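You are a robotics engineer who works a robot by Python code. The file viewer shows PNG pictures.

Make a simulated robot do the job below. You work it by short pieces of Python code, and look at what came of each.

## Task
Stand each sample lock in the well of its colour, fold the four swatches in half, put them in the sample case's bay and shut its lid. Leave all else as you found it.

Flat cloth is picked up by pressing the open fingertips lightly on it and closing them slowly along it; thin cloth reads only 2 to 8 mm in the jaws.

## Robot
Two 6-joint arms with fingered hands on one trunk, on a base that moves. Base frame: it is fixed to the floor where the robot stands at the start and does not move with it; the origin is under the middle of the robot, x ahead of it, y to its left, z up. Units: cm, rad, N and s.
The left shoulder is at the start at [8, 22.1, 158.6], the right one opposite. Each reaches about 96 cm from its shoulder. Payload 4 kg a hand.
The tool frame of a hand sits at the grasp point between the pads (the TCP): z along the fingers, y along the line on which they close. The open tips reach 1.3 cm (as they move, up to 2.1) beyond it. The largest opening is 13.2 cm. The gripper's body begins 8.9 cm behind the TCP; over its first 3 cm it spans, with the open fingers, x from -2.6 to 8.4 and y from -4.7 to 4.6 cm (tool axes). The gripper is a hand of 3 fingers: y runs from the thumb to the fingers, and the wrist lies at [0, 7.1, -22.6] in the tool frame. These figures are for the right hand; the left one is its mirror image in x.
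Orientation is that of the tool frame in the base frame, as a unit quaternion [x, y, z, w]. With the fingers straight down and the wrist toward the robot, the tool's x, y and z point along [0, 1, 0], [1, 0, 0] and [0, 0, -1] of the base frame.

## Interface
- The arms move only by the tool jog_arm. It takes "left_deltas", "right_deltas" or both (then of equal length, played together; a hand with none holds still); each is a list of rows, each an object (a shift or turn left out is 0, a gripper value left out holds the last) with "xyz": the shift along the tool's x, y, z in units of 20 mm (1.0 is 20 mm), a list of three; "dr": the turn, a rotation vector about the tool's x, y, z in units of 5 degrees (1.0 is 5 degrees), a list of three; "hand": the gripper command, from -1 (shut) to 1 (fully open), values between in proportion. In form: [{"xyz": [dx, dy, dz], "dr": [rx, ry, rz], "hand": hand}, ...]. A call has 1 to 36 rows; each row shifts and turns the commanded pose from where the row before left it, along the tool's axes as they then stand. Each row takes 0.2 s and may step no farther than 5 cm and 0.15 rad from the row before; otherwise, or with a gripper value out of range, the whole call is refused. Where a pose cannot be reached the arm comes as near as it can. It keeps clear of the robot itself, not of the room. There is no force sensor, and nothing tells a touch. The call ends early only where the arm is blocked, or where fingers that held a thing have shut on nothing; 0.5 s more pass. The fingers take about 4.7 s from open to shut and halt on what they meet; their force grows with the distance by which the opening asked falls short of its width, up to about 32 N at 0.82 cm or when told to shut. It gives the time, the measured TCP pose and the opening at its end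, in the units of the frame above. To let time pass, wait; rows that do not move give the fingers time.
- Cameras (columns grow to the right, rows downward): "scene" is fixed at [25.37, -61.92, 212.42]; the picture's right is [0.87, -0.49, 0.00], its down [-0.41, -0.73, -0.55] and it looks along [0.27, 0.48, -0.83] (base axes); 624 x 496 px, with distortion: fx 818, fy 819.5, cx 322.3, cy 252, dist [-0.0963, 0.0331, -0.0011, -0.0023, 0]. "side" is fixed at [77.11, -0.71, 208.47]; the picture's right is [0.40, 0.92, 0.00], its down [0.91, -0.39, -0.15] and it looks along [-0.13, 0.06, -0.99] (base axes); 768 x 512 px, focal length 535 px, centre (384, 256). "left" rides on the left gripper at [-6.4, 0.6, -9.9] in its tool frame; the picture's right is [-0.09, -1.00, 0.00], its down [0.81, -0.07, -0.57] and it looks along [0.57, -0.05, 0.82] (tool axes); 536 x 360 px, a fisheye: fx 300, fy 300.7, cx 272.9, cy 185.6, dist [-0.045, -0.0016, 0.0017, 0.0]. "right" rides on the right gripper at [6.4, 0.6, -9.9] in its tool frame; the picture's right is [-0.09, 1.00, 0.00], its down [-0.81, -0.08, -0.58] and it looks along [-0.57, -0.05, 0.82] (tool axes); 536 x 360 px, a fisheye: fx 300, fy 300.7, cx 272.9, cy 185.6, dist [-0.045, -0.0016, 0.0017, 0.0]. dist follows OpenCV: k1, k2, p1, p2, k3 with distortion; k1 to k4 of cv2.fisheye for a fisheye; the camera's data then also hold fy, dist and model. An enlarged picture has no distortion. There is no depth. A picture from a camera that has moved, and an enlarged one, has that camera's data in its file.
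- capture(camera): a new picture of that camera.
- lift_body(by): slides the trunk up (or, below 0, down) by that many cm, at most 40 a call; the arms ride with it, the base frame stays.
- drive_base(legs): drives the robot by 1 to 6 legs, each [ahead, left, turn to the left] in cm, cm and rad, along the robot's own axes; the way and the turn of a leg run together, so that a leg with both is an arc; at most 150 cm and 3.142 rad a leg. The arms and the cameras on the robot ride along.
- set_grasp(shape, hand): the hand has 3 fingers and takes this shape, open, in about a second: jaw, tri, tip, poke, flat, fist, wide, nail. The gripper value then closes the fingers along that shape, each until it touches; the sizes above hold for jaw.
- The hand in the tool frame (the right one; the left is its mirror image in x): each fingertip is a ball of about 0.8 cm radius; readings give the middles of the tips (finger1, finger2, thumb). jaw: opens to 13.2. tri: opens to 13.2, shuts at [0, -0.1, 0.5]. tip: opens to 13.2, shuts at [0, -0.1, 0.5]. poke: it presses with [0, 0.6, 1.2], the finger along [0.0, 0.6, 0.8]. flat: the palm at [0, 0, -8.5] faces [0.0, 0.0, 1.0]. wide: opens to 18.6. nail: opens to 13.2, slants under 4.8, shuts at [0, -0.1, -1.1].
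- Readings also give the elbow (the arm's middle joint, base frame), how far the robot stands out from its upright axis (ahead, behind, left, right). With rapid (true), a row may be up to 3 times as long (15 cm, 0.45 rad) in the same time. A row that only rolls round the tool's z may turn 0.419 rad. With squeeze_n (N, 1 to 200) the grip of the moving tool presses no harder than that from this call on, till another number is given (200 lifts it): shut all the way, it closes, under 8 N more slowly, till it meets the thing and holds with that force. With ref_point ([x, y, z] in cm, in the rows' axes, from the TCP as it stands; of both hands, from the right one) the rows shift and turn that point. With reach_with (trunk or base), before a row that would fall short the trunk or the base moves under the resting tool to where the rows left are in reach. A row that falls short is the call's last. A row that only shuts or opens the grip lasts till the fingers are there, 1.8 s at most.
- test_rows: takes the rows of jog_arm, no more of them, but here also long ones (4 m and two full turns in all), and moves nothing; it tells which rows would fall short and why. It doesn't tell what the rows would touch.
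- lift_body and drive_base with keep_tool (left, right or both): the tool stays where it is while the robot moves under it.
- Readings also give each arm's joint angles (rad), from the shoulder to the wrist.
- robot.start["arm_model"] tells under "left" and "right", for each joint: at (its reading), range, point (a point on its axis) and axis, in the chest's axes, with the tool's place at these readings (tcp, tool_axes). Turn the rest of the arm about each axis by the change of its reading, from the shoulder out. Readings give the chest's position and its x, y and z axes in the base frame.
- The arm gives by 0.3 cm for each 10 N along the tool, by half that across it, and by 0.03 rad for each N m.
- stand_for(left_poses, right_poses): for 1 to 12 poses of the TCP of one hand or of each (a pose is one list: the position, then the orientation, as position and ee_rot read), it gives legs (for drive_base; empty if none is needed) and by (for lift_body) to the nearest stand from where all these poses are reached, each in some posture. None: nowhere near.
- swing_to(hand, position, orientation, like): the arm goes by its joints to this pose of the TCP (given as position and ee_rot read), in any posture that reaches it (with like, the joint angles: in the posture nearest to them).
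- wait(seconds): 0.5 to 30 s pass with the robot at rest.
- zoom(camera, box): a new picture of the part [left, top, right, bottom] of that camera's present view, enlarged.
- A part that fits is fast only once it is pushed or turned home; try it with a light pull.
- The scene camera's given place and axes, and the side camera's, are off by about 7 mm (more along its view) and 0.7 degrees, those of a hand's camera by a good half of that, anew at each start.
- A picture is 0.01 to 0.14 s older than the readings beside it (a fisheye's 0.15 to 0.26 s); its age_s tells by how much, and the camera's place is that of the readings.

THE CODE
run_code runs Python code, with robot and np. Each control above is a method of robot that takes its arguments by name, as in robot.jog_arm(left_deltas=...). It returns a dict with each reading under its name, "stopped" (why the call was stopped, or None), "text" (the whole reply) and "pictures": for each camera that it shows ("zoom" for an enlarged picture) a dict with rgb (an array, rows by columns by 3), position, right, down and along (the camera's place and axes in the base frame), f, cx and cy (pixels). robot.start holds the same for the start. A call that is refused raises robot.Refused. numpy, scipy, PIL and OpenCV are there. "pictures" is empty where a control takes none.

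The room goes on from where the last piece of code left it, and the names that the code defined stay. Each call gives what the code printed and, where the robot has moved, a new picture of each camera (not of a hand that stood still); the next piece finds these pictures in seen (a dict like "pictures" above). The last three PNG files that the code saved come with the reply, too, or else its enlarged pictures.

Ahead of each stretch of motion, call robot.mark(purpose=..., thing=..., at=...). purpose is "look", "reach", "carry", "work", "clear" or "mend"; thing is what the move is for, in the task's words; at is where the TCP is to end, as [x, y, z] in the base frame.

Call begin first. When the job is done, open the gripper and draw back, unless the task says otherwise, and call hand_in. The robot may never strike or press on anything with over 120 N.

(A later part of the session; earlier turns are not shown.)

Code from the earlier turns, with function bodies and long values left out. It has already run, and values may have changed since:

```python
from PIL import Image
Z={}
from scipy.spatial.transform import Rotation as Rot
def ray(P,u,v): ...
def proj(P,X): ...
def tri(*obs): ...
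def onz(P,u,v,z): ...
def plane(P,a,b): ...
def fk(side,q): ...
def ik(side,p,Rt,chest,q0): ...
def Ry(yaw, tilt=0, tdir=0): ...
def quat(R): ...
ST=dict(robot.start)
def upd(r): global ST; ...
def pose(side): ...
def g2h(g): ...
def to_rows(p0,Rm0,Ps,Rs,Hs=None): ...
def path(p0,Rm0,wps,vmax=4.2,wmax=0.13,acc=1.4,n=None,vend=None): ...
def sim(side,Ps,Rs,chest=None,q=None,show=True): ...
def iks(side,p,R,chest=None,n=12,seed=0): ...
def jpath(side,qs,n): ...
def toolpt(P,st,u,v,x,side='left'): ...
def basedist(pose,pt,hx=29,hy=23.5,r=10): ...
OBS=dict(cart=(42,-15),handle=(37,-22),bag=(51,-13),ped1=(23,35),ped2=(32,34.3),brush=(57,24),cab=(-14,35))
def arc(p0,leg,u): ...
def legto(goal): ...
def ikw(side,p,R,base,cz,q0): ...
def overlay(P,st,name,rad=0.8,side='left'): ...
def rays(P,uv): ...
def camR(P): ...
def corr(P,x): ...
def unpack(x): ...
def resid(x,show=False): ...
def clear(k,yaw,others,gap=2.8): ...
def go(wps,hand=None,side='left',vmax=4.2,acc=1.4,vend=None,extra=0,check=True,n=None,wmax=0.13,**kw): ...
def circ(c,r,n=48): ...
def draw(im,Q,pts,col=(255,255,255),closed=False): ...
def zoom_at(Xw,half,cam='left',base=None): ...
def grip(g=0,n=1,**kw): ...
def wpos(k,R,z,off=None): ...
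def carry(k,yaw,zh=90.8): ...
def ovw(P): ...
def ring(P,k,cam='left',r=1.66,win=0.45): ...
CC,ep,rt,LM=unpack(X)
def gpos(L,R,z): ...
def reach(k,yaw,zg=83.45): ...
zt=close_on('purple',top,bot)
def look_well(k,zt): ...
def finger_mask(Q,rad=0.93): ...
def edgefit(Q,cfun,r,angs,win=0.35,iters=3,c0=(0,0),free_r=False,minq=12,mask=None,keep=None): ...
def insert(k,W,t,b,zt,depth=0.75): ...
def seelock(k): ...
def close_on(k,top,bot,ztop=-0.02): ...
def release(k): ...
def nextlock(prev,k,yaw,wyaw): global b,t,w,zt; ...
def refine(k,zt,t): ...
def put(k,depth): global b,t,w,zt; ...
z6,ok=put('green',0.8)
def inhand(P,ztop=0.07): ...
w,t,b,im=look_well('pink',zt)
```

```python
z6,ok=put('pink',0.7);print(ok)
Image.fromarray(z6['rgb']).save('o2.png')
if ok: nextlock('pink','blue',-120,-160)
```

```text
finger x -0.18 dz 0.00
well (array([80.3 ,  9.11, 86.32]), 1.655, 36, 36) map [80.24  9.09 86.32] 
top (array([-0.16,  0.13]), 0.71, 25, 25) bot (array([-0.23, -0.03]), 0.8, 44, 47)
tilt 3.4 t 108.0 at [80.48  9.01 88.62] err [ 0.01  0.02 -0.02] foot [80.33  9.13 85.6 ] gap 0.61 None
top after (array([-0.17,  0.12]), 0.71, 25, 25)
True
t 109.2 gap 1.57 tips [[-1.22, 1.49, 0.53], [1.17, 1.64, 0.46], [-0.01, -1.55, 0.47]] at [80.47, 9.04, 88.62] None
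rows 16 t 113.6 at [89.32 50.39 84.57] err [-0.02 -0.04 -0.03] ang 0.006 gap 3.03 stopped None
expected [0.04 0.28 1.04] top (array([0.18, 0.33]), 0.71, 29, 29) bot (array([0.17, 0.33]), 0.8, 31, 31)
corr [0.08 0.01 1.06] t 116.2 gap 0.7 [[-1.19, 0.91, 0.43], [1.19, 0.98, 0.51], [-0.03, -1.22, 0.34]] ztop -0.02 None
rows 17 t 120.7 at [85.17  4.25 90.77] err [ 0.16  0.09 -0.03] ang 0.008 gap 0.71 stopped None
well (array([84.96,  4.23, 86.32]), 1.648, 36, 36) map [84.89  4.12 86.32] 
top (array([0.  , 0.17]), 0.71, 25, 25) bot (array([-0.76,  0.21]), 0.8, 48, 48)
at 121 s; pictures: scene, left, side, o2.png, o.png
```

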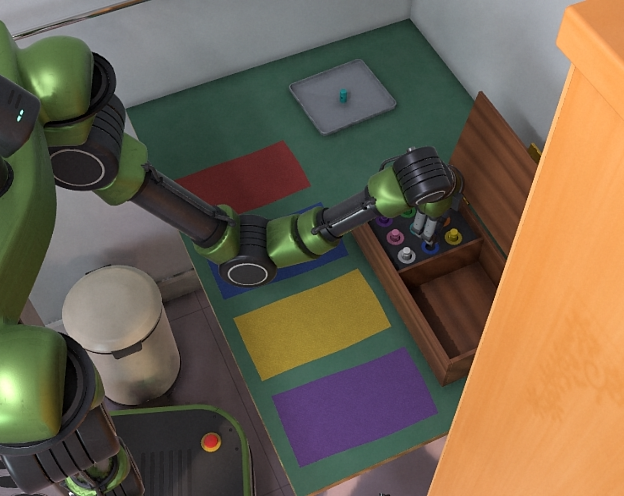

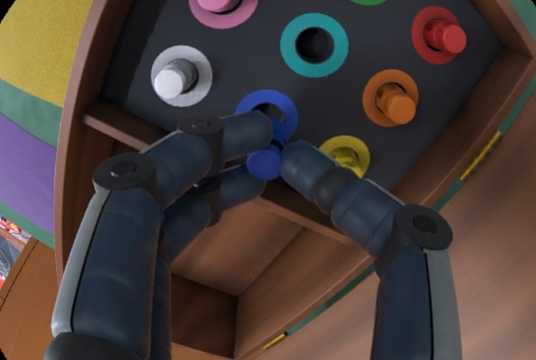

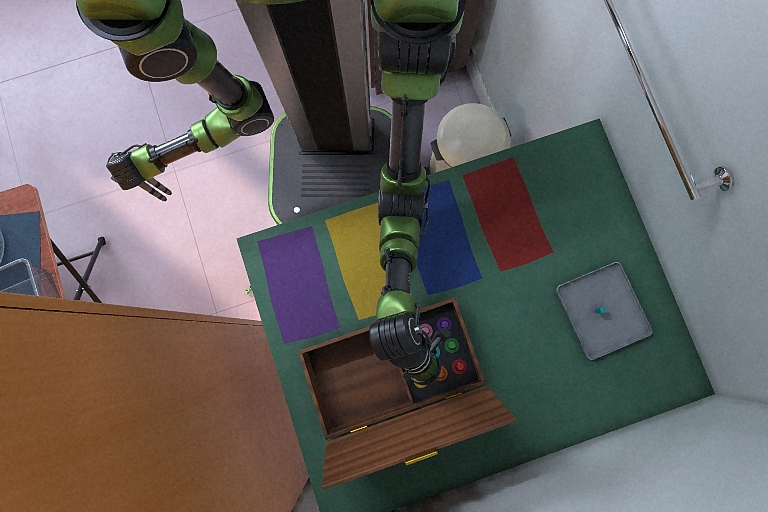

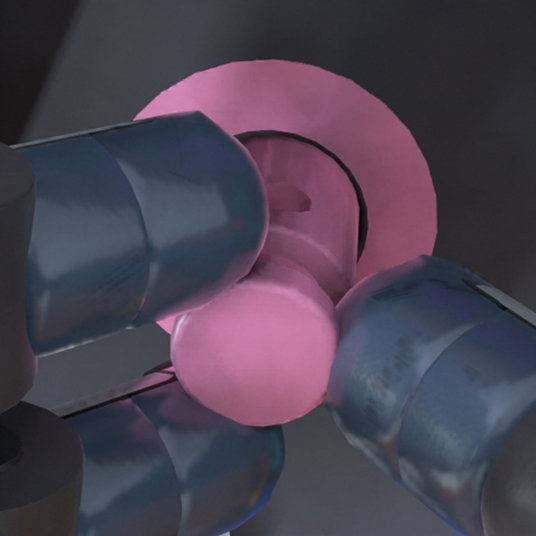

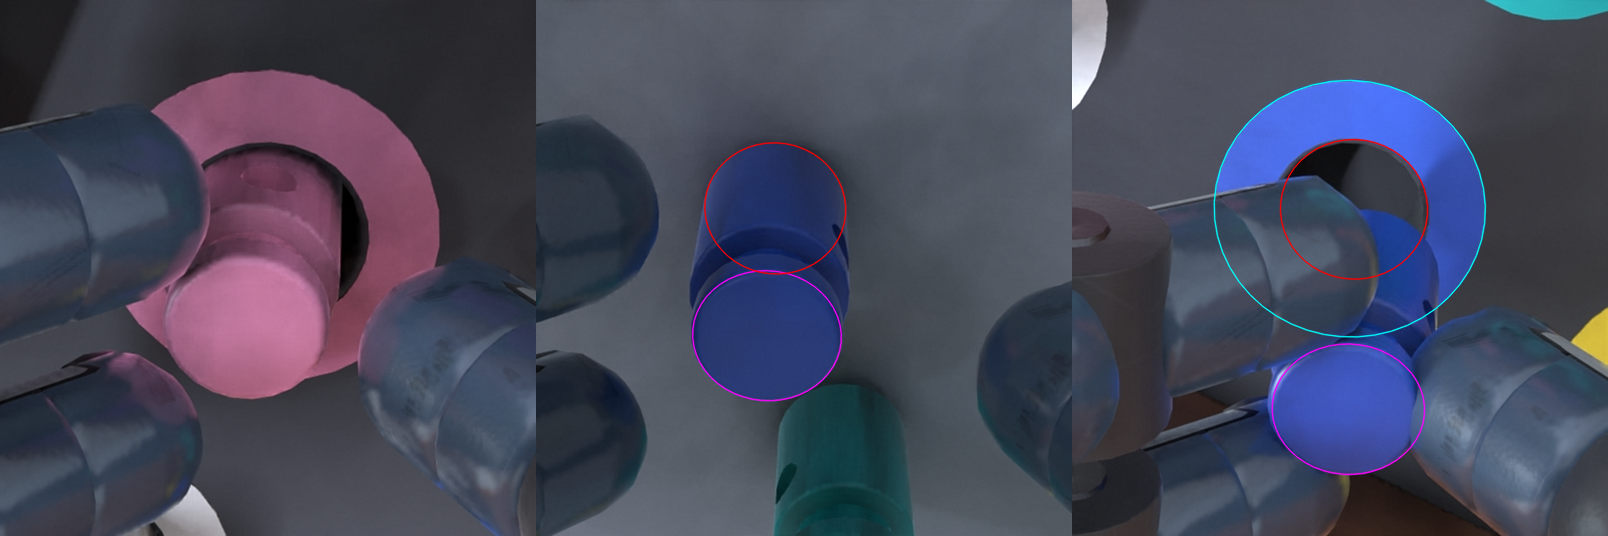

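```python
def inhand(P,ztop=0.07):
    Q=corr(P,CC['left']);p,R=pose('left');m=finger_mask(Q)
    ft=lambda z:(lambda xy:p+np.c_[xy,np.full(len(xy),z)]@R.T)
    top=edgefit(Q,ft(ztop+0.04),0.71,np.r_[np.arange(-50,50,4)],win=0.3,c0=(0,0.22),minq=8)
    bot=None
    if top:
        c=[edgefit(Q,ft(ztop+2.95),0.8,np.arange(150,270,2.5),win=0.15,c0=top[0]+[dx,dy],minq=4,mask=m) for dx in (-0.15,0,0.15) for dy in (-0.25,-0.1)]
        c=[a for a in c if a and np.linalg.norm(a[0]-top[0]-[0,-0.17])<0.3];bot=max(c,key=lambda a:a[2]) if c else None
    im=Q['rgb'].copy()
    if top: draw(im,Q,ft(ztop+0.04)(circ([*top[0],0],0.71)[:,:2]),(255,0,255))
    if bot: draw(im,Q,ft(ztop+2.95)(circ([*bot[0],0],0.8)[:,:2]),(255,0,0))
    return top,bot,im
w,t,b,im=look_well('blue',zt);Image.fromarray(im).save('o.png');print(ST['left_fingertips'])
```

```text
well (array([84.96,  4.23, 86.32]), 1.648, 36, 36) map [84.89  4.12 86.32] 
top (array([0.  , 0.17]), 0.71, 25, 25) bot (array([ 0.01, -0.  ]), 0.8, 34, 34)
[[-1.19, 0.79, 0.45], [1.19, 0.98, 0.51], [-0.03, -1.22, 0.34]]
at 121 s; pictures: o.png
```

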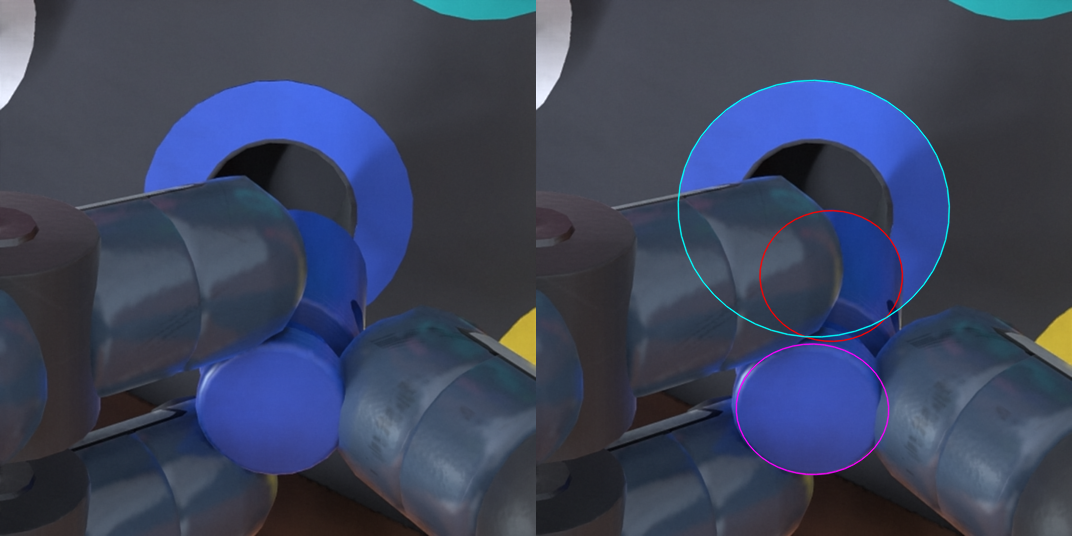

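```python
z6,ok=put('blue',0.8);print(ok)
Image.fromarray(z6['rgb']).save('o2.png')
if ok: nextlock('blue','teal',-130,-158)
```

```text
finger x 0.06 dz 0.08
well (array([84.96,  4.23, 86.32]), 1.647, 36, 36) map [84.89  4.12 86.32] 
top (array([0.06, 0.16]), 0.71, 25, 25) bot (array([ 0.05, -0.01]), 0.8, 34, 34)
tilt 3.6 t 122.1 at [85.07  4.27 88.59] err [-0.01 -0.07  0.02] foot [84.95  4.15 85.53] gap 0.71 None
top after (array([0.07, 0.19]), 0.71, 25, 25)
True
t 123.3 gap 1.6 tips [[-1.25, 1.43, 0.5], [1.15, 1.44, 0.48], [0.05, -1.62, 0.41]] at [85.07, 4.29, 88.58] None
rows 17 t 127.8 at [92.62 49.85 84.53] err [ 0.12  0.02 -0.07] ang 0.005 gap 2.78 stopped None
expected [-0.03  0.43  1.  ] top (array([0.13, 0.45]), 0.71, 29, 29) bot (array([0.16, 0.45]), 0.8, 27, 27)
corr [0.06 0.13 1.02] t 130.1 gap 0.28 [[-1.24, 0.97, 0.52], [1.25, 1.2, 0.65], [0.07, -1.03, 0.41]] ztop 0.04 None
at 130 s; pictures: scene, left, side, o2.png, o.png
```

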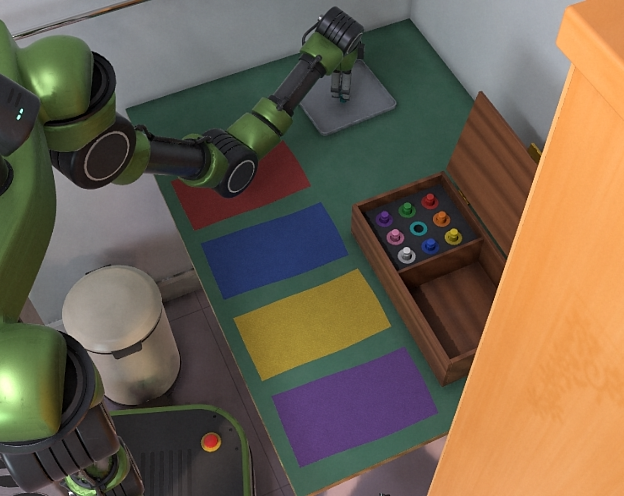

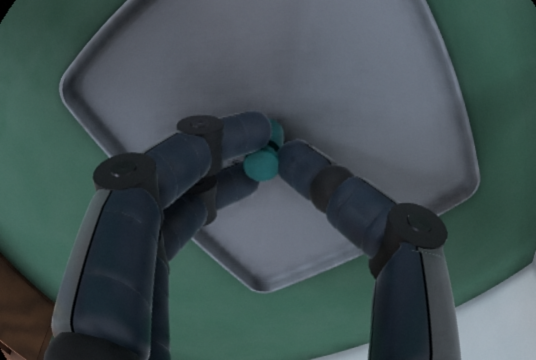

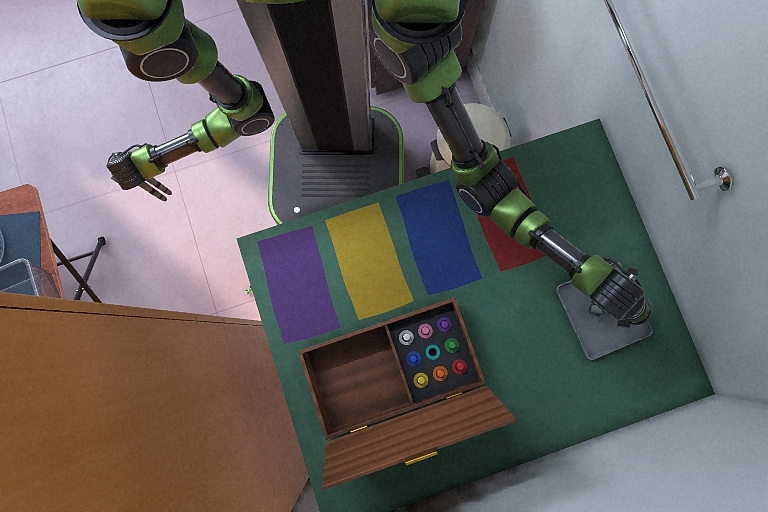

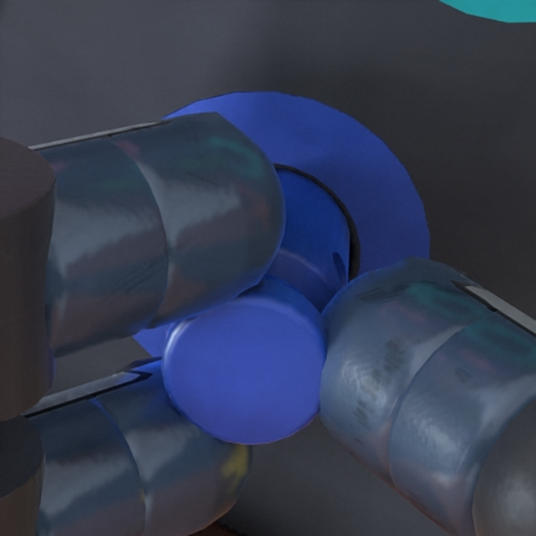

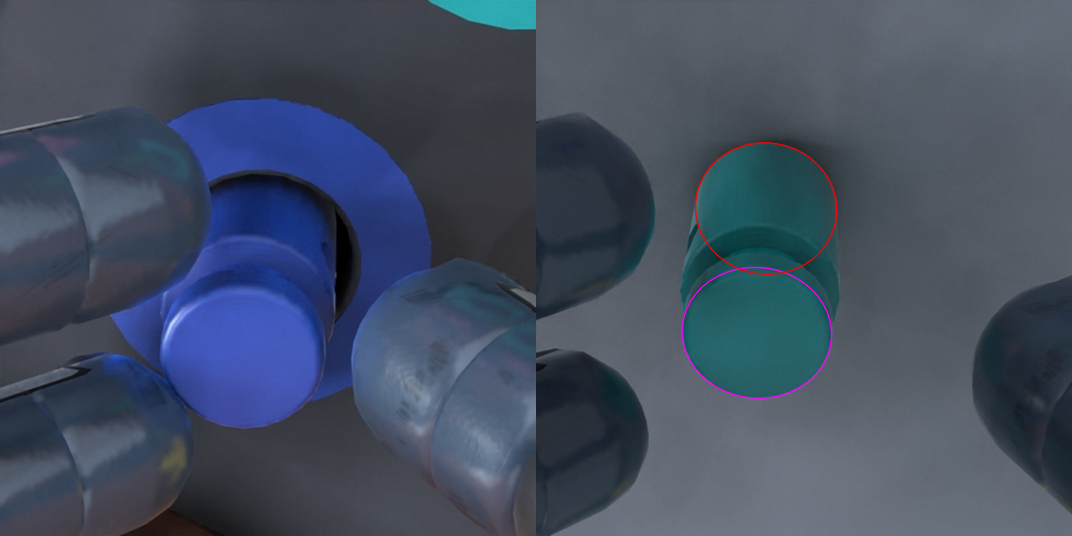

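```python
carry('teal',-158)
w,t,b,im=look_well('teal',zt);Image.fromarray(im).save('o.png');print(ST['left_fingertips'])
```

```text
rows 16 t 134.4 at [85.36  8.85 90.92] err [-0.    0.11  0.12] ang 0.006 gap 0.18 stopped None
well (array([85.3 ,  8.83, 86.32]), 1.643, 37, 37) map [85.25  8.7  86.32] 
top (array([0.09, 0.37]), 0.71, 24, 24) bot (array([0.06, 0.24]), 0.8, 25, 26)
[[-1.2, 0.83, 0.53], [1.25, 1.2, 0.65], [0.07, -1.03, 0.41]]
at 134 s; pictures: scene, left, side, o.png
```

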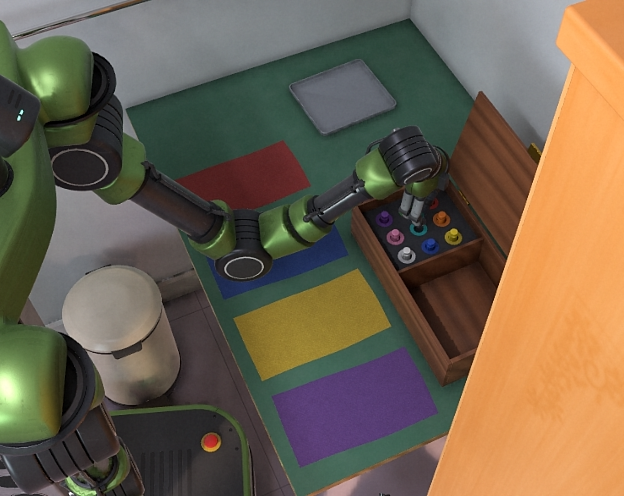

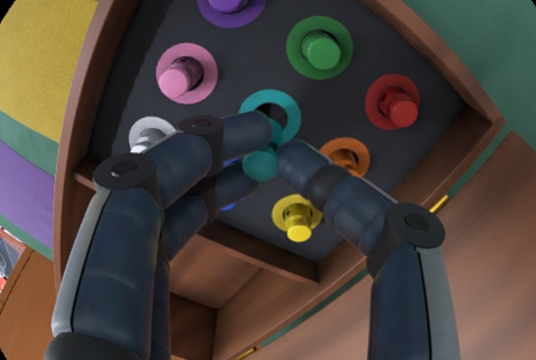

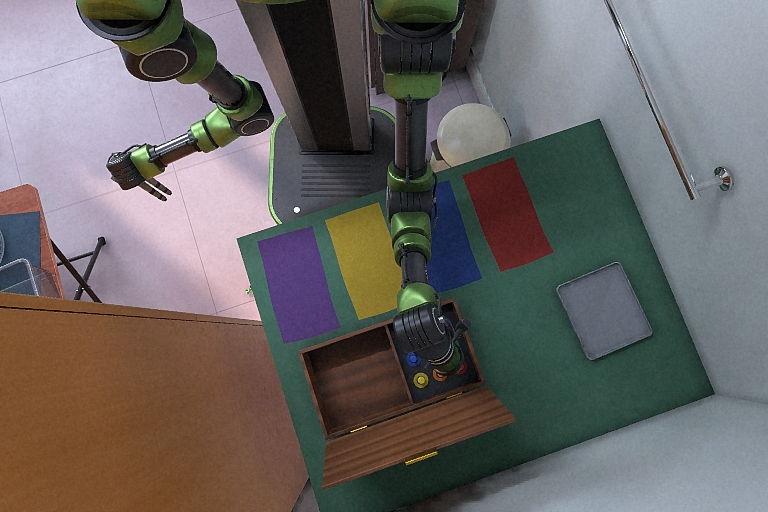

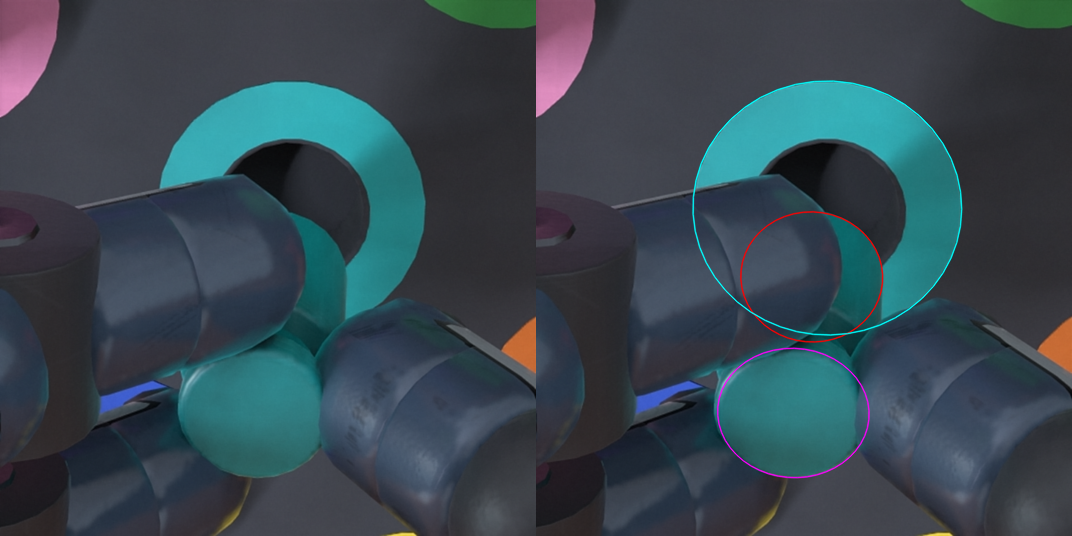

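```python
z6,ok=put('teal',0.8);print(ok)
if ok:
    z7=release('teal')
    Image.fromarray(np.hstack([z6['rgb'],z7['rgb']])).save('o.png')
Qs=corr(Z['sw_side'],CC['side']);Qc=corr(Z['sw_scene'],CC['scene']);Qc2=corr(Z['sw_scene2'],CC['scene'])
SW={}
for n,a,Qb,bb in [('red nl',(638,60),Qc,(95,118)),('red nr',(523,101),Qc,(140,211)),('red fl',(726,272),Qc,(310,39)),('red fr',(608,315),Qc,(361,126)),('blue nl',(494,112),Qc,(152,236)),('blue nr',(375,147),Qc,(197,342)),('blue fl',(567,329),Qc,(382,157)),('blue fr',(446,367),Qc,(433,258)),('yellow nl',(337,161),Qc2,(38,146)),('yellow nr',(218,201),Qc2,(101,279)),('yellow fl',(414,380),Qc2,(306,39)),('yellow fr',(293,422),Qc2,(377,163)),('purple nl',(189,214),Qc2,(121,313)),('purple nr',(66,249),Qc2,(180,467)),('purple fl',(250,439),Qc2,(407,207)),('purple fr',(125,475),Qc2,(479,350))]:
    SW[n],e=tri((Qs,*a),(Qb,*bb));print(n,SW[n],e)
cs=lambda n:corr(Z[n],CC['side']);cc=lambda n:corr(Z[n],CC['scene'])
print('case nl',*tri((cs('wells_side'),455,12),(cc('case_scene'),93,137)))
print('case fl',*tri((cs('wells_side'),597,410),(cc('case_scene'),319,53)))
print('case nr',*tri((cs('case_side'),130,158),(Qc2,499,258)))
print('lid top l',*tri((cs('case_side'),648,322),(cc('lid_scene'),270,35)))
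print('lid bot l',*tri((cs('case_side'),579,240),(cc('lid_scene'),167,264)))
print('latch l',*tri((cs('case_side'),461,400),(cc('lid_scene'),420,186)))
```

```text
finger x 0.12 dz 0.06
well (array([85.3 ,  8.83, 86.32]), 1.642, 37, 38) map [85.25  8.7  86.32] 
top (array([0.13, 0.36]), 0.71, 25, 25) bot (array([0.09, 0.23]), 0.8, 25, 26)
tilt 2.7 t 135.8 at [85.58  9.04 88.61] err [ 0.   -0.05  0.01] foot [85.3   8.79 85.52] gap 0.23 None
top after (array([0.13, 0.33]), 0.71, 25, 25)
True
t 137.0 gap 1.5 tips [[-1.21, 1.56, 0.5], [1.23, 1.61, 0.52], [-0.01, -1.69, 0.48]] at [85.6, 9.11, 88.61] None
red nl [49.75 47.52 80.02] [0.12, 0.12]
red nr [48.96 33.64 80.03] [0.06, 0.06]
red fl [75.45 45.99 80.25] [0.11, 0.11]
red fr [74.57 32.17 80.13] [0.02, 0.02]
blue nl [48.78 30.18 79.9 ] [0.03, 0.03]
blue nr [47.32 16.25 80.13] [0.08, 0.08]
blue fl [74.3  27.26 80.43] [0.15, 0.15]
blue fr [72.8  13.62 79.87] [0.05, 0.05]
yellow nl [46.99 11.83 79.9 ] [0.03, 0.03]
yellow nr [46.03 -2.1  79.96] [0.02, 0.02]
yellow fl [72.74  9.82 80.34] [0.06, 0.06]
yellow fr [71.73 -3.95 79.98] [0.08, 0.08]
purple nl [46.11 -5.6  79.91] [0.02, 0.02]
purple nr [ 44.32 -19.42  79.89] [0.11, 0.11]
purple fl [71.61 -8.9  80.23] [0.1, 0.1]
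purple fr [ 69.83 -22.62  80.07] [0.07, 0.07]
case nl [76.06 18.09 88.79] [0.01, 0.01]
case fl [95.81 16.46 88.94] [0.03, 0.03]
case nr [ 73.16 -19.03  87.13] [0.05, 0.05]
lid top l [100.83  15.95 108.75] [0.04, 0.04]
lid bot l [96.42 16.43 89.05] [0.02, 0.02]
latch l [ 99.95   0.51 110.63] [0.04, 0.04]
at 137 s; pictures: scene, left, side, o.png
```

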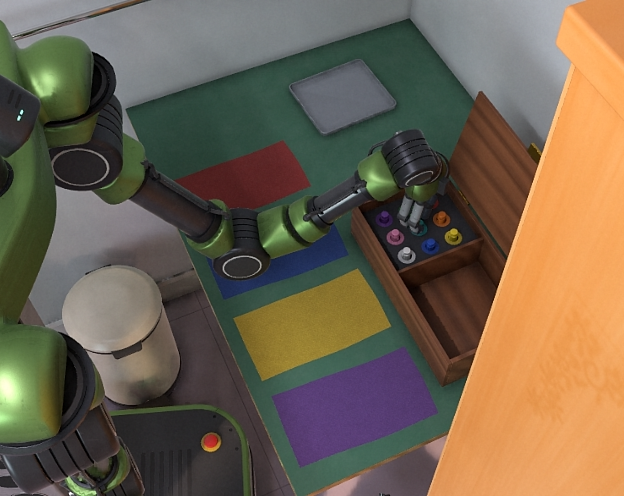

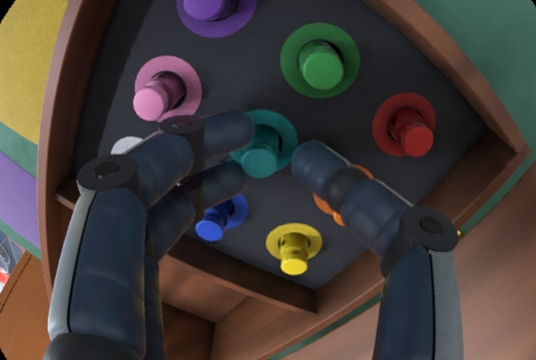

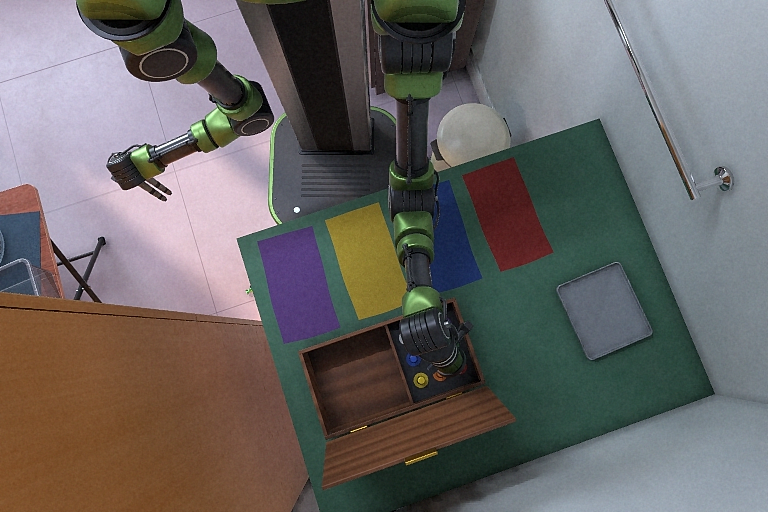

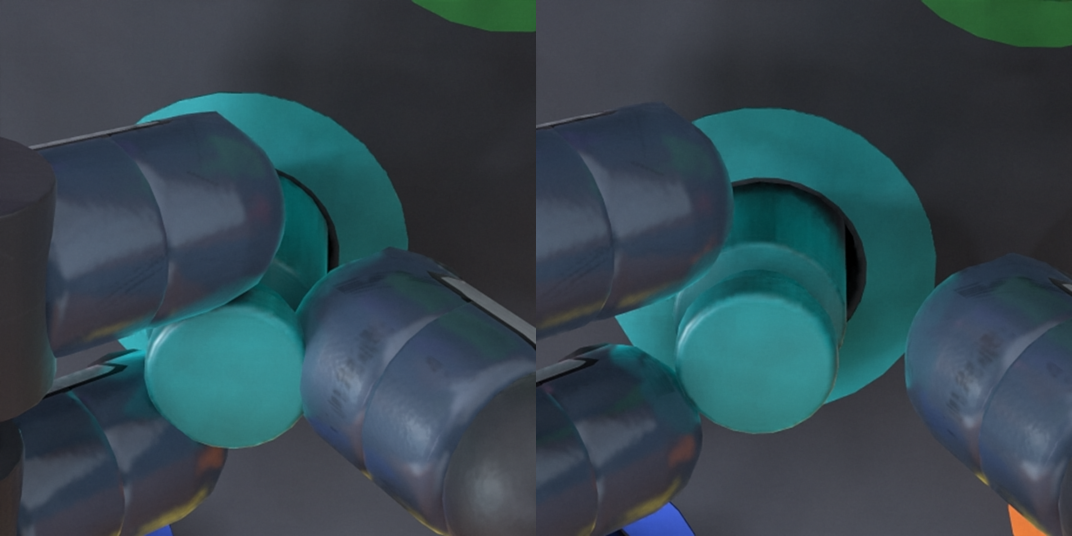

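```python
COL=['purple','yellow','blue','red']
SG={}
for k in COL:
    n_=(SW[k+' nl']+SW[k+' nr'])[:2]/2;f_=(SW[k+' fl']+SW[k+' fr'])[:2]/2
    u=(f_-n_)/np.linalg.norm(f_-n_);SG[k]=dict(n=n_,f=f_,u=u,c=(n_+f_)/2,yaw=np.degrees(np.arctan2(u[1],u[0])))
    print(k,SG[k],np.linalg.norm(f_-n_))
TP=[]
for k in COL:
    g=SG[k]
    for s,z,tl in ((13,81.2,0),(13,91,0),(4,95,0),(18,82.5,15)):
        TP.append((k,np.r_[g['n']+s*g['u'],z],Ry(g['yaw']+180,tl,g['yaw'])))
for p,tl in (((76,-8,104),0),((78,-8.5,95),0),((90,-9.5,84),25),((88,-9.3,84),0)): TP.append(('bay',np.array(p,float),Ry(175.3,tl,175.3)))
def evalstand(base,cz,show=False):
    worst=9
    for k,p,R in TP:
        C=Rot.from_euler('z',base[2]).as_matrix();sh=C@[7.5,-22.2,0]+[base[0],base[1],cz];wv=p+R@[0,7.1,-22.6]-sh
        j1=base[2]-np.arctan2(wv[1],wv[0])
        q,e,mg,pts=ikw('right',p,R,base,cz,[j1,0.3,0,1.6,-0.3,-1.3,-2.5])
        m=mg if e<0.05 else -e/10;worst=min(worst,m)
        if show: print(k,p,q,'m %.2f'%m,'elb',pts[3])
    return worst
for base in ([8,2,0.3],[10,0,0.3],[10,-1,0.4],[12,0,0.2],[8,-2,0.45],[6,0,0.5]):
    print(base,{k:round(float(basedist(np.array(base),v)),1) for k,v in OBS.items() if basedist(np.array(base),v)<8},[round(evalstand(base,cz),2) for cz in (122,125.1,128,131)])
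```

```text
purple {'n': array([ 45.22, -12.51]), 'f': array([ 70.72, -15.76]), 'u': array([ 0.99, -0.13]), 'c': array([ 57.97, -14.13]), 'yaw': np.float64(-7.263487235365404)} 25.70850177614259
yellow {'n': array([46.51,  4.86]), 'f': array([72.23,  2.93]), 'u': array([ 1.  , -0.07]), 'c': array([59.37,  3.9 ]), 'yaw': np.float64(-4.2972579748204)} 25.79738527169576
blue {'n': array([48.05, 23.22]), 'f': array([73.55, 20.44]), 'u': array([ 0.99, -0.11]), 'c': array([60.8 , 21.83]), 'yaw': np.float64(-6.2226530671809375)} 25.652436245595787
red {'n': array([49.35, 40.58]), 'f': array([75.01, 39.08]), 'u': array([ 1.  , -0.06]), 'c': array([62.18, 39.83]), 'yaw': np.float64(-3.352605974082856)} 25.703050754447666
[8, 2, 0.3] {'cart': 5.3, 'ped1': 4.5, 'ped2': 6.9} [np.float64(-0.63), np.float64(-0.44), np.float64(-0.32), np.float64(-0.28)]
[10, 0, 0.3] {'cart': 2.5, 'handle': 5.5, 'ped1': 6.5, 'ped2': 7.6} [np.float64(-0.73), np.float64(-0.55), np.float64(-0.4), np.float64(-0.31)]
[10, -1, 0.4] {'cart': 2.9, 'handle': 6.4, 'ped1': 6.2} [np.float64(-0.86), np.float64(-0.68), np.float64(-0.53), np.float64(-0.42)]
[12, 0, 0.2] {'cart': 0.3, 'handle': 3.1, 'ped2': 7.8} [np.float64(-0.7), np.float64(-0.52), np.float64(-0.38), np.float64(-0.37)]
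[8, -2, 0.45] {'cart': 4.3, 'handle': 7.1, 'ped1': 7.0} [np.float64(-0.78), np.float64(-0.6), np.float64(-0.45), np.float64(-0.35)]
[6, 0, 0.5] {'cart': 7.8, 'ped1': 5.6} [np.float64(-0.75), np.float64(-0.57), np.float64(-0.43), np.float64(-0.33)]
at 137 s; pictures: none, as the robot has not moved
```

```python
evalstand([8,2,0.3],130,True)
```

```text
purple [ 58.11 -14.15  81.2 ] [ 0.18 -0.18  0.    2.19 -0.17 -1.34 -2.91] m 0.09 elb [ 18.86 -17.31  92.44]
purple [ 58.11 -14.15  91.  ] [ 0.17 -0.04  0.    2.38 -0.16 -1.66 -2.96] m 0.04 elb [ 24.17 -16.64  92.41]
purple [ 49.18 -13.02  95.  ] [ 0.06 -0.08  0.    2.57 -0.26 -1.9  -2.93] m -0.26 elb [ 22.53 -16.76  92.34]
purple [ 63.07 -14.79  82.5 ] [ 0.24  0.12  0.    1.94 -0.08 -1.63 -2.98] m 0.02 elb [ 30.21 -16.46  93.3 ]
yellow [59.47  3.89 81.2 ] [-0.31  0.03  0.    1.98 -0.42 -1.45 -2.53] m 0.47 elb [ 25.72 -14.22  92.64]
yellow [59.47  3.89 91.  ] [-0.31  0.15  0.    2.15 -0.42 -1.71 -2.65] m 0.29 elb [ 29.48 -11.6   93.53]
yellow [50.5   4.57 95.  ] [-0.49  0.08  0.    2.39 -0.55 -1.93 -2.62] m 0.08 elb [ 26.6  -12.09  92.97]
yellow [64.46  3.52 82.5 ] [-0.16  0.28  0.    1.73 -0.22 -1.63 -2.66] m 0.34 elb [ 34.26 -10.81  95.02]
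blue [60.97 21.81 81.2 ] [-0.59  0.38  0.    1.51 -0.57 -1.48 -2.21] m 0.53 elb [32.72 -3.54 96.57]
blue [60.97 21.81 91.  ] [-0.59  0.46  0.    1.68 -0.57 -1.69 -2.35] m 0.31 elb [34.53 -1.33 98.22]
blue [52.03 22.78 95.  ] [-0.75  0.42  0.    1.88 -0.67 -1.9  -2.34] m 0.11 elb [31.16 -0.66 97.39]
blue [65.94 21.27 82.5 ] [-0.43  0.58  0.    1.25 -0.32 -1.54 -2.34] m 0.47 elb [ 39.55  -1.21 100.8 ]
red [62.33 39.82 81.2 ] [-0.74  0.95  0.    0.5  -0.67 -1.18 -1.87] m 0.47 elb [ 38.32  11.29 111.44]
red [62.33 39.82 91.  ] [-0.74  0.91  0.    0.86 -0.61 -1.44 -2.07] m 0.56 elb [ 37.97  10.67 110.24]
red [53.35 40.35 95.  ] [-0.87  0.82  0.    1.17 -0.65 -1.68 -2.09] m 0.32 elb [ 33.49  10.56 107.15]
red [67.32 39.53 82.5 ] [-0.6   1.14  0.    0.21 -0.41 -1.03 -2.01] m -0.26 elb [ 43.81  10.98 117.75]
bay [ 76.  -8. 104.] [ 0.1   0.61  0.    1.89 -0.19 -1.82 -2.97] m 0.03 elb [ 45.86 -12.08 101.49]
bay [78.  -8.5 95. ] [ 0.12  0.49  0.    1.76 -0.17 -1.58 -2.94] m 0.06 elb [ 42.56 -13.13  98.85]
bay [90.  -9.5 84. ] [ 0.13  0.42  0.    1.37 -0.35 -0.71 -2.77] m 0.24 elb [ 40.41 -13.83  97.44]
bay [88.  -9.3 84. ] [ 0.16  0.64  0.    1.15 -0.16 -1.12 -2.9 ] m 0.10 elb [ 47.12 -13.43 102.4 ]
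at 137 s; pictures: none, as the robot has not moved
```

```python
def evalL(base,cz,ks,show=False):
    worst=9
    for k,p,R in TP:
        if k not in ks: continue
        C=Rot.from_euler('z',base[2]).as_matrix();sh=C@[7.5,22,0]+[base[0],base[1],cz];wv=p+R@[0,7.1,-22.6]-sh
        j1=np.arctan2(wv[1],wv[0])-base[2]
        q,e,mg,pts=ikw('left',p,R,base,cz,[j1,0.3,0,1.6,-0.5,-1.3,-2.3])
        m=mg if e<0.05 else -e/10;worst=min(worst,m)
        if show: print(k,p,q,'m %.2f'%m,'elb',pts[3])
    return worst
b0=np.array(ST['robot x, y, heading'])
for cz in (125.1,130,135,140,145): print(cz,[round(evalL(b0,cz,[k]),2) for k in ('purple','yellow','blue','bay')])
evalL(b0,140,['purple','yellow','blue','bay'],True)
```

```text
125.1 [np.float64(-0.21), np.float64(-0.47), np.float64(-1.11), np.float64(0.03)]
130 [np.float64(0.0), np.float64(-0.17), np.float64(-0.86), np.float64(0.13)]
135 [np.float64(0.12), np.float64(0.01), np.float64(-0.6), np.float64(0.23)]
140 [np.float64(0.23), np.float64(0.12), np.float64(-0.25), np.float64(0.35)]
145 [np.float64(0.35), np.float64(0.23), np.float64(-0.2), np.float64(0.39)]
purple [ 58.11 -14.15  81.2 ] [-0.71  0.1   0.    1.6  -0.59 -1.32 -2.11] m 0.69 elb [ 36.23  17.77 103.14]
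purple [ 58.11 -14.15  91.  ] [-0.71  0.14  0.    1.83 -0.57 -1.55 -2.26] m 0.45 elb [ 36.89  16.42 103.48]
purple [ 49.18 -13.02  95.  ] [-0.91  0.08  0.    2.04 -0.65 -1.77 -2.19] m 0.23 elb [ 34.6   18.11 102.97]
purple [ 63.07 -14.79  82.5 ] [-0.52  0.29  0.    1.41 -0.31 -1.4  -2.33] m 0.61 elb [ 41.59  12.97 105.29]
yellow [59.47  3.89 81.2 ] [-0.39 -0.27  0.    1.97 -0.48 -1.19 -2.35] m 0.59 elb [ 28.54  29.18 102.89]
yellow [59.47  3.89 91.  ] [-0.39 -0.22  0.    2.23 -0.44 -1.46 -2.49] m 0.34 elb [ 29.77  27.9  102.63]
yellow [50.5   4.57 95.  ] [-0.66 -0.35  0.    2.45 -0.57 -1.66 -2.32] m 0.12 elb [ 28.56  32.75 103.5 ]
yellow [64.46  3.52 82.5 ] [-0.19 -0.03  0.    1.81 -0.22 -1.41 -2.62] m 0.38 elb [ 35.28  22.99 102.47]
blue [60.97 21.81 81.2 ] [ 0.24 -0.47  0.    2.11 -0.12 -0.95 -3.  ] m -0.13 elb [ 19.68  26.99 104.81]
blue [60.97 21.81 91.  ] [ 0.22 -0.44  0.    2.38 -0.13 -1.24 -3.  ] m -0.18 elb [ 20.75  27.04 104.43]
blue [52.03 22.78 95.  ] [ 0.19 -0.66  0.    2.57 -0.13 -1.24 -3.  ] m -0.25 elb [ 13.49  29.09 108.02]
blue [65.94 21.27 82.5 ] [ 0.25 -0.16  0.    1.94 -0.11 -1.34 -3.  ] m -0.23 elb [ 30.66  24.98 102.42]
bay [ 76.  -8. 104.] [-0.31  0.44  0.    1.82 -0.4  -1.66 -2.66] m 0.35 elb [ 47.42  11.74 107.76]
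bay [78.  -8.5 95. ] [-0.29  0.38  0.    1.62 -0.39 -1.42 -2.57] m 0.43 elb [ 46.16  13.3  106.65]
bay [90.  -9.5 84. ] [-0.26  0.42  0.    1.09 -0.93 -0.68 -2.06] m 0.95 elb [ 47.6   12.92 107.4 ]
bay [88.  -9.3 84. ] [-0.19  0.6   0.    0.94 -0.4  -0.95 -2.48] m 0.52 elb [ 52.95  10.7  111.37]
at 137 s; pictures: none, as the robot has not moved
```

```python
p,R=pose('left')
robot.mark(purpose="clear",thing="teal sample lock",at=(p+[0,0,16]).tolist())
r=upd(robot.lift_body(by=16));print(ST['left_position'],ST['chest position'],r['stopped'])
V5=robot.zoom(camera="left",box=[130,20,400,200])["pictures"]["zoom"]
g=SG['purple'];Rp=Ry(g['yaw']+180,1,g['yaw'])
robot.mark(purpose="reach",thing="purple swatch",at=[*g['c'],81.2])
r=go([((68,-7,97),Ry(178)),(np.r_[g['c'],85],Rp)],hand=4.0)
V6=robot.capture(camera='left')['pictures']['left']
zs=robot.zoom(camera="scene",box=[365,180,475,280])["pictures"]["zoom"]
zd=robot.zoom(camera="side",box=[380,295,500,405])["pictures"]["zoom"]
Image.fromarray(np.hstack([V5['rgb'][:497],zs['rgb'],zd['rgb'][:497]])).save('o.png')
```

```text
[85.59, 9.04, 104.54] [17.34, 7.54, 141.13] None
rows 13 t 142.8 at [ 57.92 -14.1   85.04] err [-0.05  0.03  0.04] ang 0.004 gap 3.95 stopped None
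at 143 s; pictures: scene, right, left, side, o.png
```

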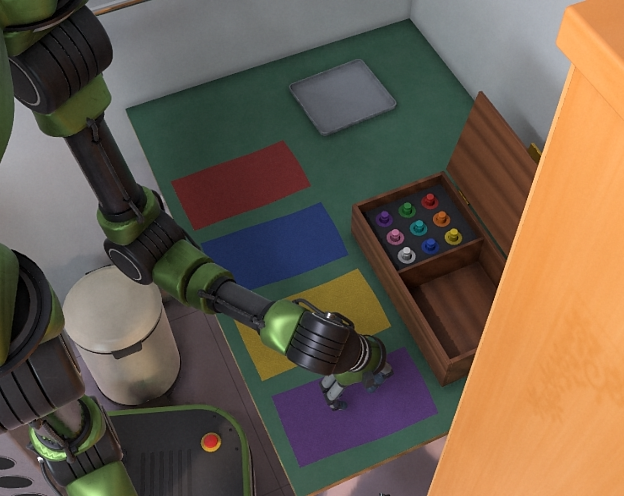

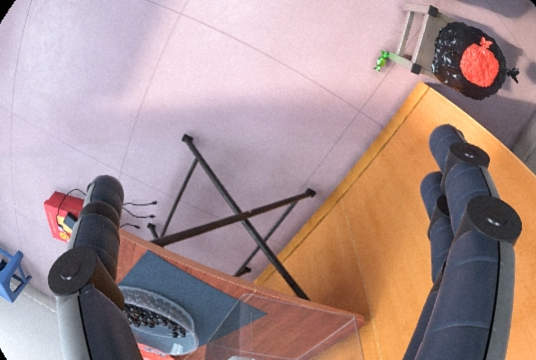

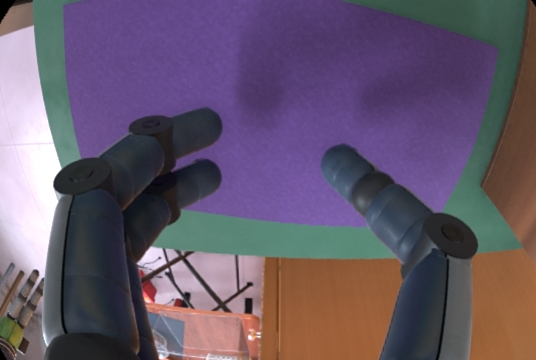

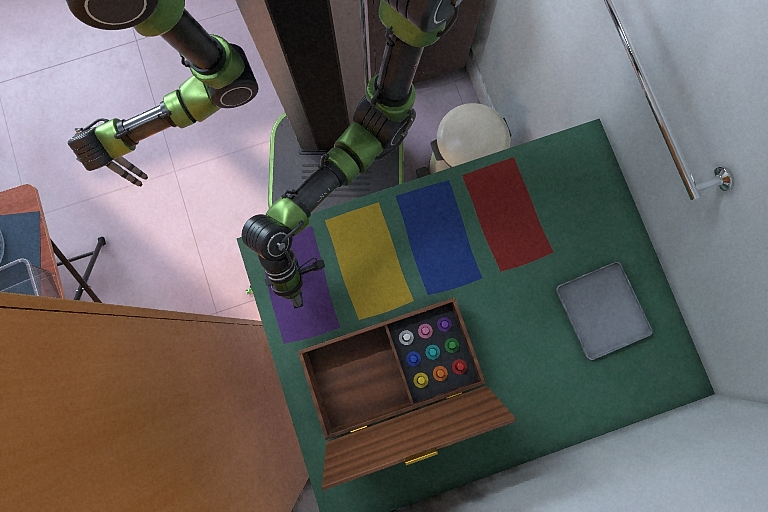

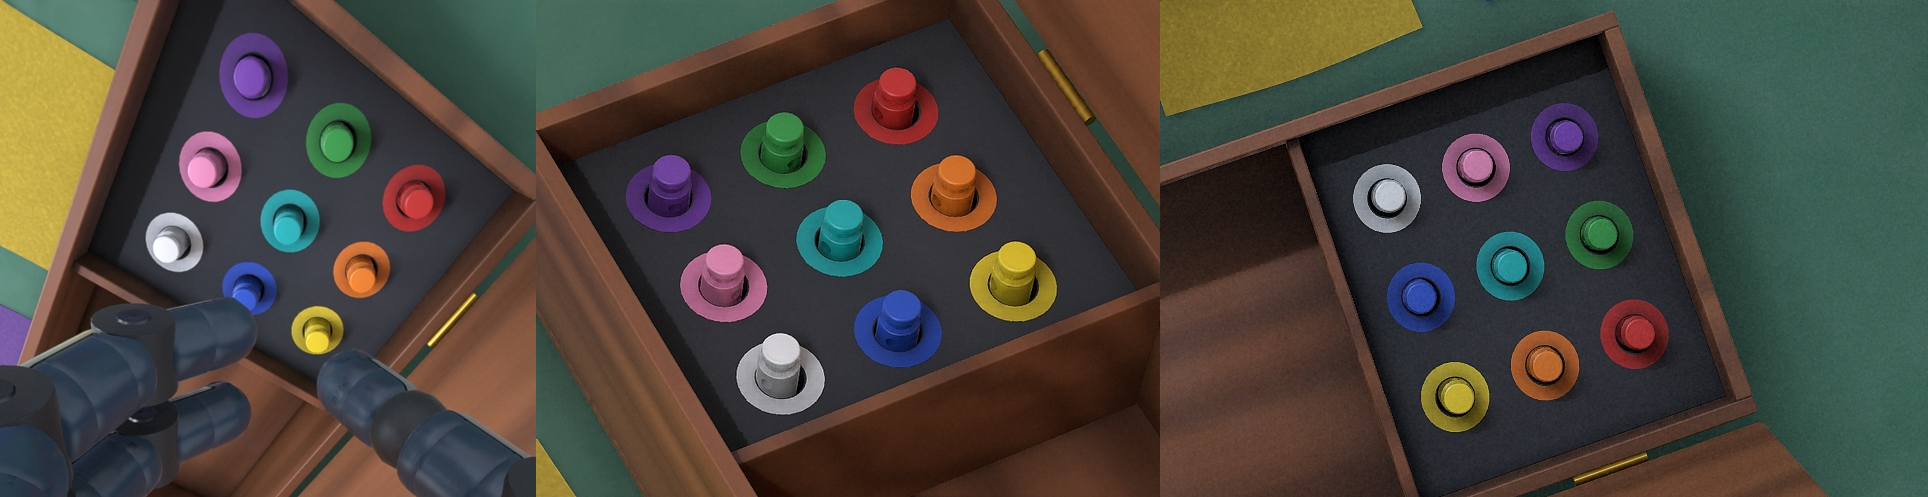

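```python
za=robot.zoom(camera="left",box=[45,0,95,30])["pictures"]["zoom"]
zb=robot.zoom(camera="left",box=[478,30,518,70])["pictures"]["zoom"]
zc=robot.zoom(camera="left",box=[440,150,536,260])["pictures"]["zoom"]
Image.fromarray(np.hstack([za['rgb'],zb['rgb'],zc['rgb']])).save('o.png')
Q=corr(V6,CC['left'])
print(tri((Q,65,5),(Qs,189,214),(Qc2,121,313)),tri((Q,498,48),(Qs,250,439),(Qc2,407,207)))
for zz in (79.8,80,80.2,80.4): a=onz(Q,65,5,zz);b=onz(Q,498,48,zz);print(zz,a,b,np.linalg.norm(a-b))
print(np.linalg.norm(onz(Qs,189,214,80.1)-onz(Qs,250,439,80.1)))
```

```text
(array([46.11, -5.62, 79.98]), [0.03, 0.04, 0.02]) (array([71.62, -8.84, 80.  ]), [0.08, 0.1, 0.14])
79.8 [45.93 -5.61 79.8 ] [71.73 -8.78 79.8 ] 25.98905352438068
80 [46.1  -5.64 80.  ] [71.55 -8.77 80.  ] 25.64634139158713
80.2 [46.26 -5.67 80.2 ] [71.37 -8.76 80.2 ] 25.30362925879356
80.4 [46.42 -5.7  80.4 ] [71.2  -8.76 80.4 ] 24.960917126000002
25.590693391647235
at 143 s; pictures: o.png
```

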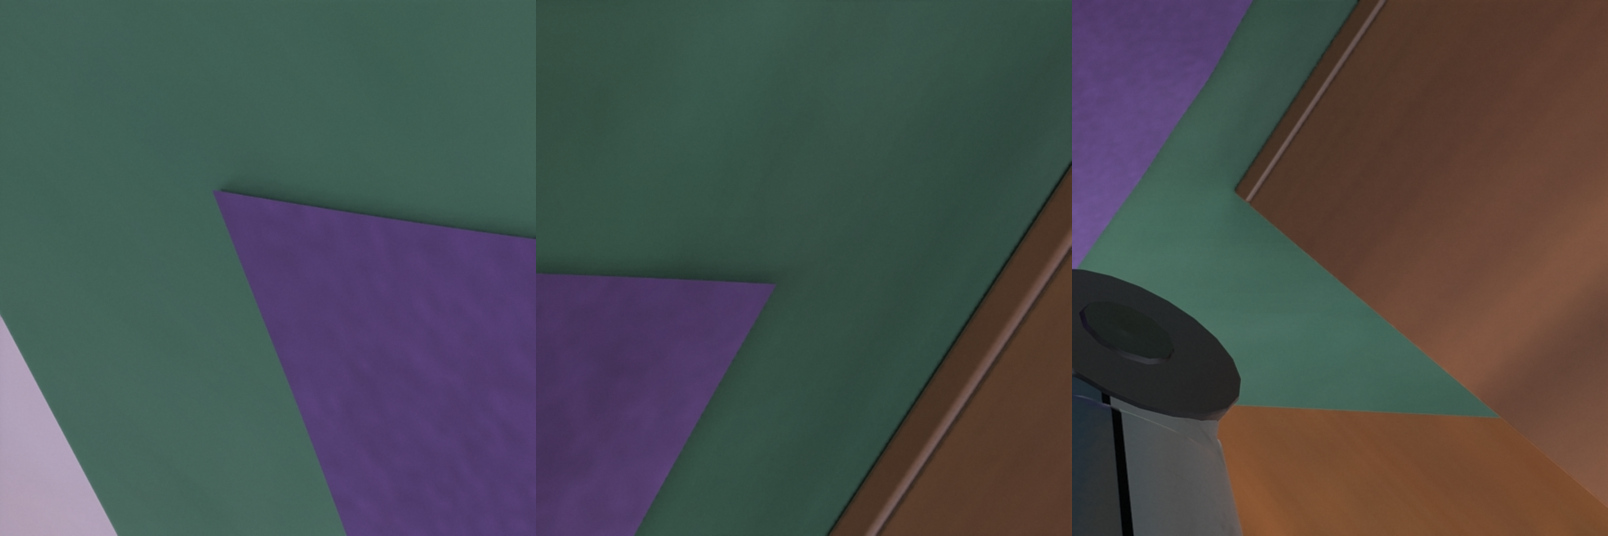

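```python
print(ST['left_fingertips'])
r=go([(np.r_[g['c'],81.12],Rp)],acc=1.0,vend=0.5)
print(ST['left_fingertips'])
za=robot.zoom(camera="left",box=[170,80,380,230])["pictures"]["zoom"]
```

```text
[[-1.18, 2.79, 0.48], [1.27, 2.8, 0.57], [0.0, -2.88, 0.43]]
rows 5 t 144.1 at [ 57.99 -14.12  81.47] err [0.02 0.01 0.35] ang 0.010 gap 3.98 stopped None
[[-1.18, 2.79, 0.48], [1.27, 2.8, 0.57], [0.0, -2.88, 0.43]]
at 144 s; pictures: scene, left, side, 175_zoom.png
```

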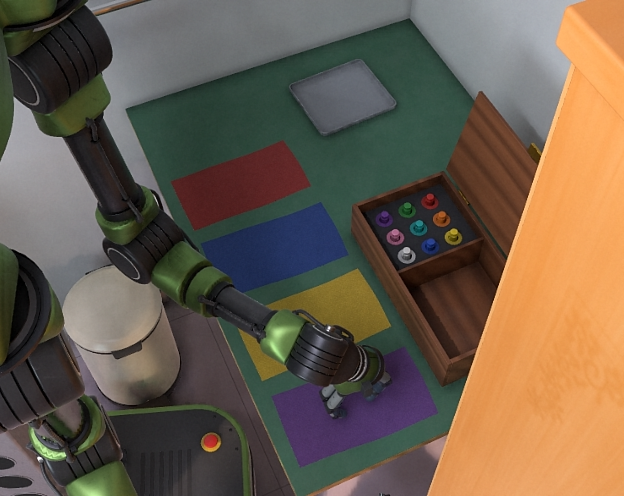

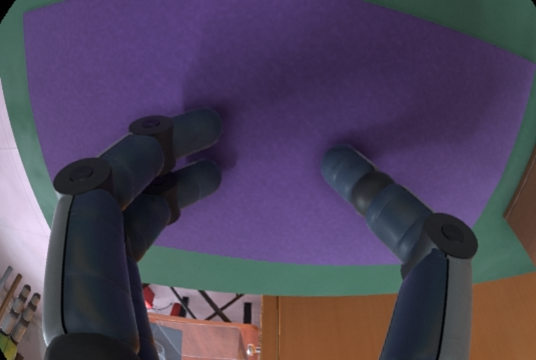

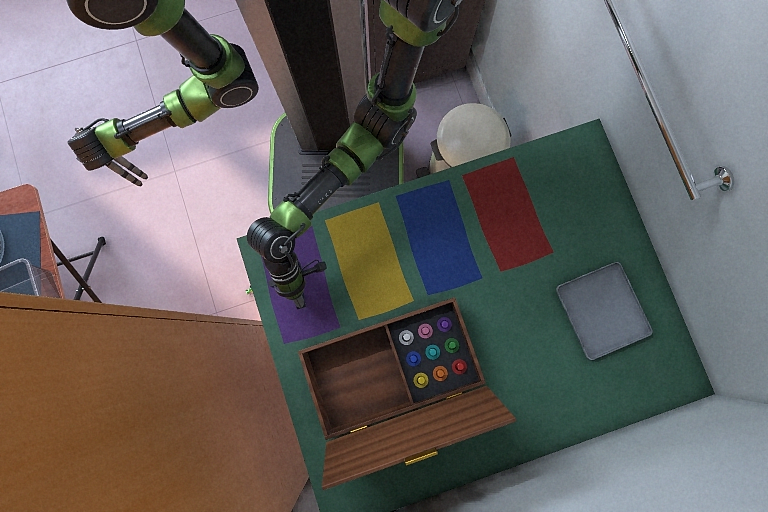

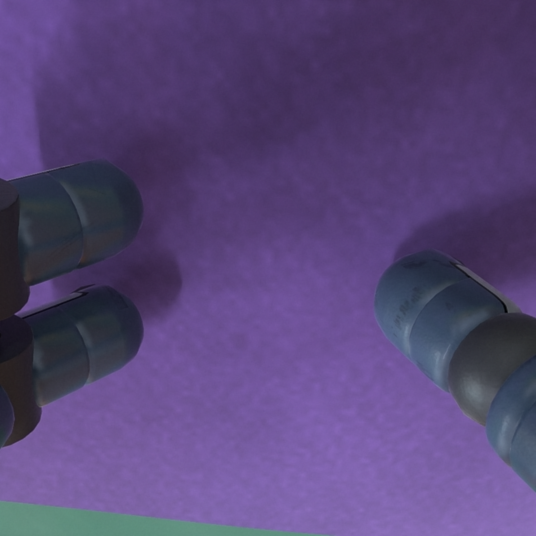

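```python
robot.mark(purpose="work",thing="purple swatch",at=ST['left_position'])
r=upd(robot.jog_arm(left_deltas=[{'hand':g2h(x)} for x in (3.6,3.2,2.8,2.4)],squeeze_n=20))
print(ST['clock'],ST['left_position'],ST['left_finger_gap'],ST['left_fingertips'],r['stopped'])
za=robot.zoom(camera="left",box=[170,80,380,230])["pictures"]["zoom"]
zb=robot.zoom(camera="scene",box=[260,330,450,480])["pictures"]["zoom"]
```

```text
145.7 [57.95, -14.26, 81.52] 3.28 [[-1.17, 2.6, 0.63], [1.12, 2.67, 0.54], [-0.03, -2.47, 0.43]] stopped in row 2 (left hand): the held thing left the tool; the commanded pose is now the measured one
at 146 s; pictures: scene, left, side, 178_zoom.png, 179_zoom.png
```

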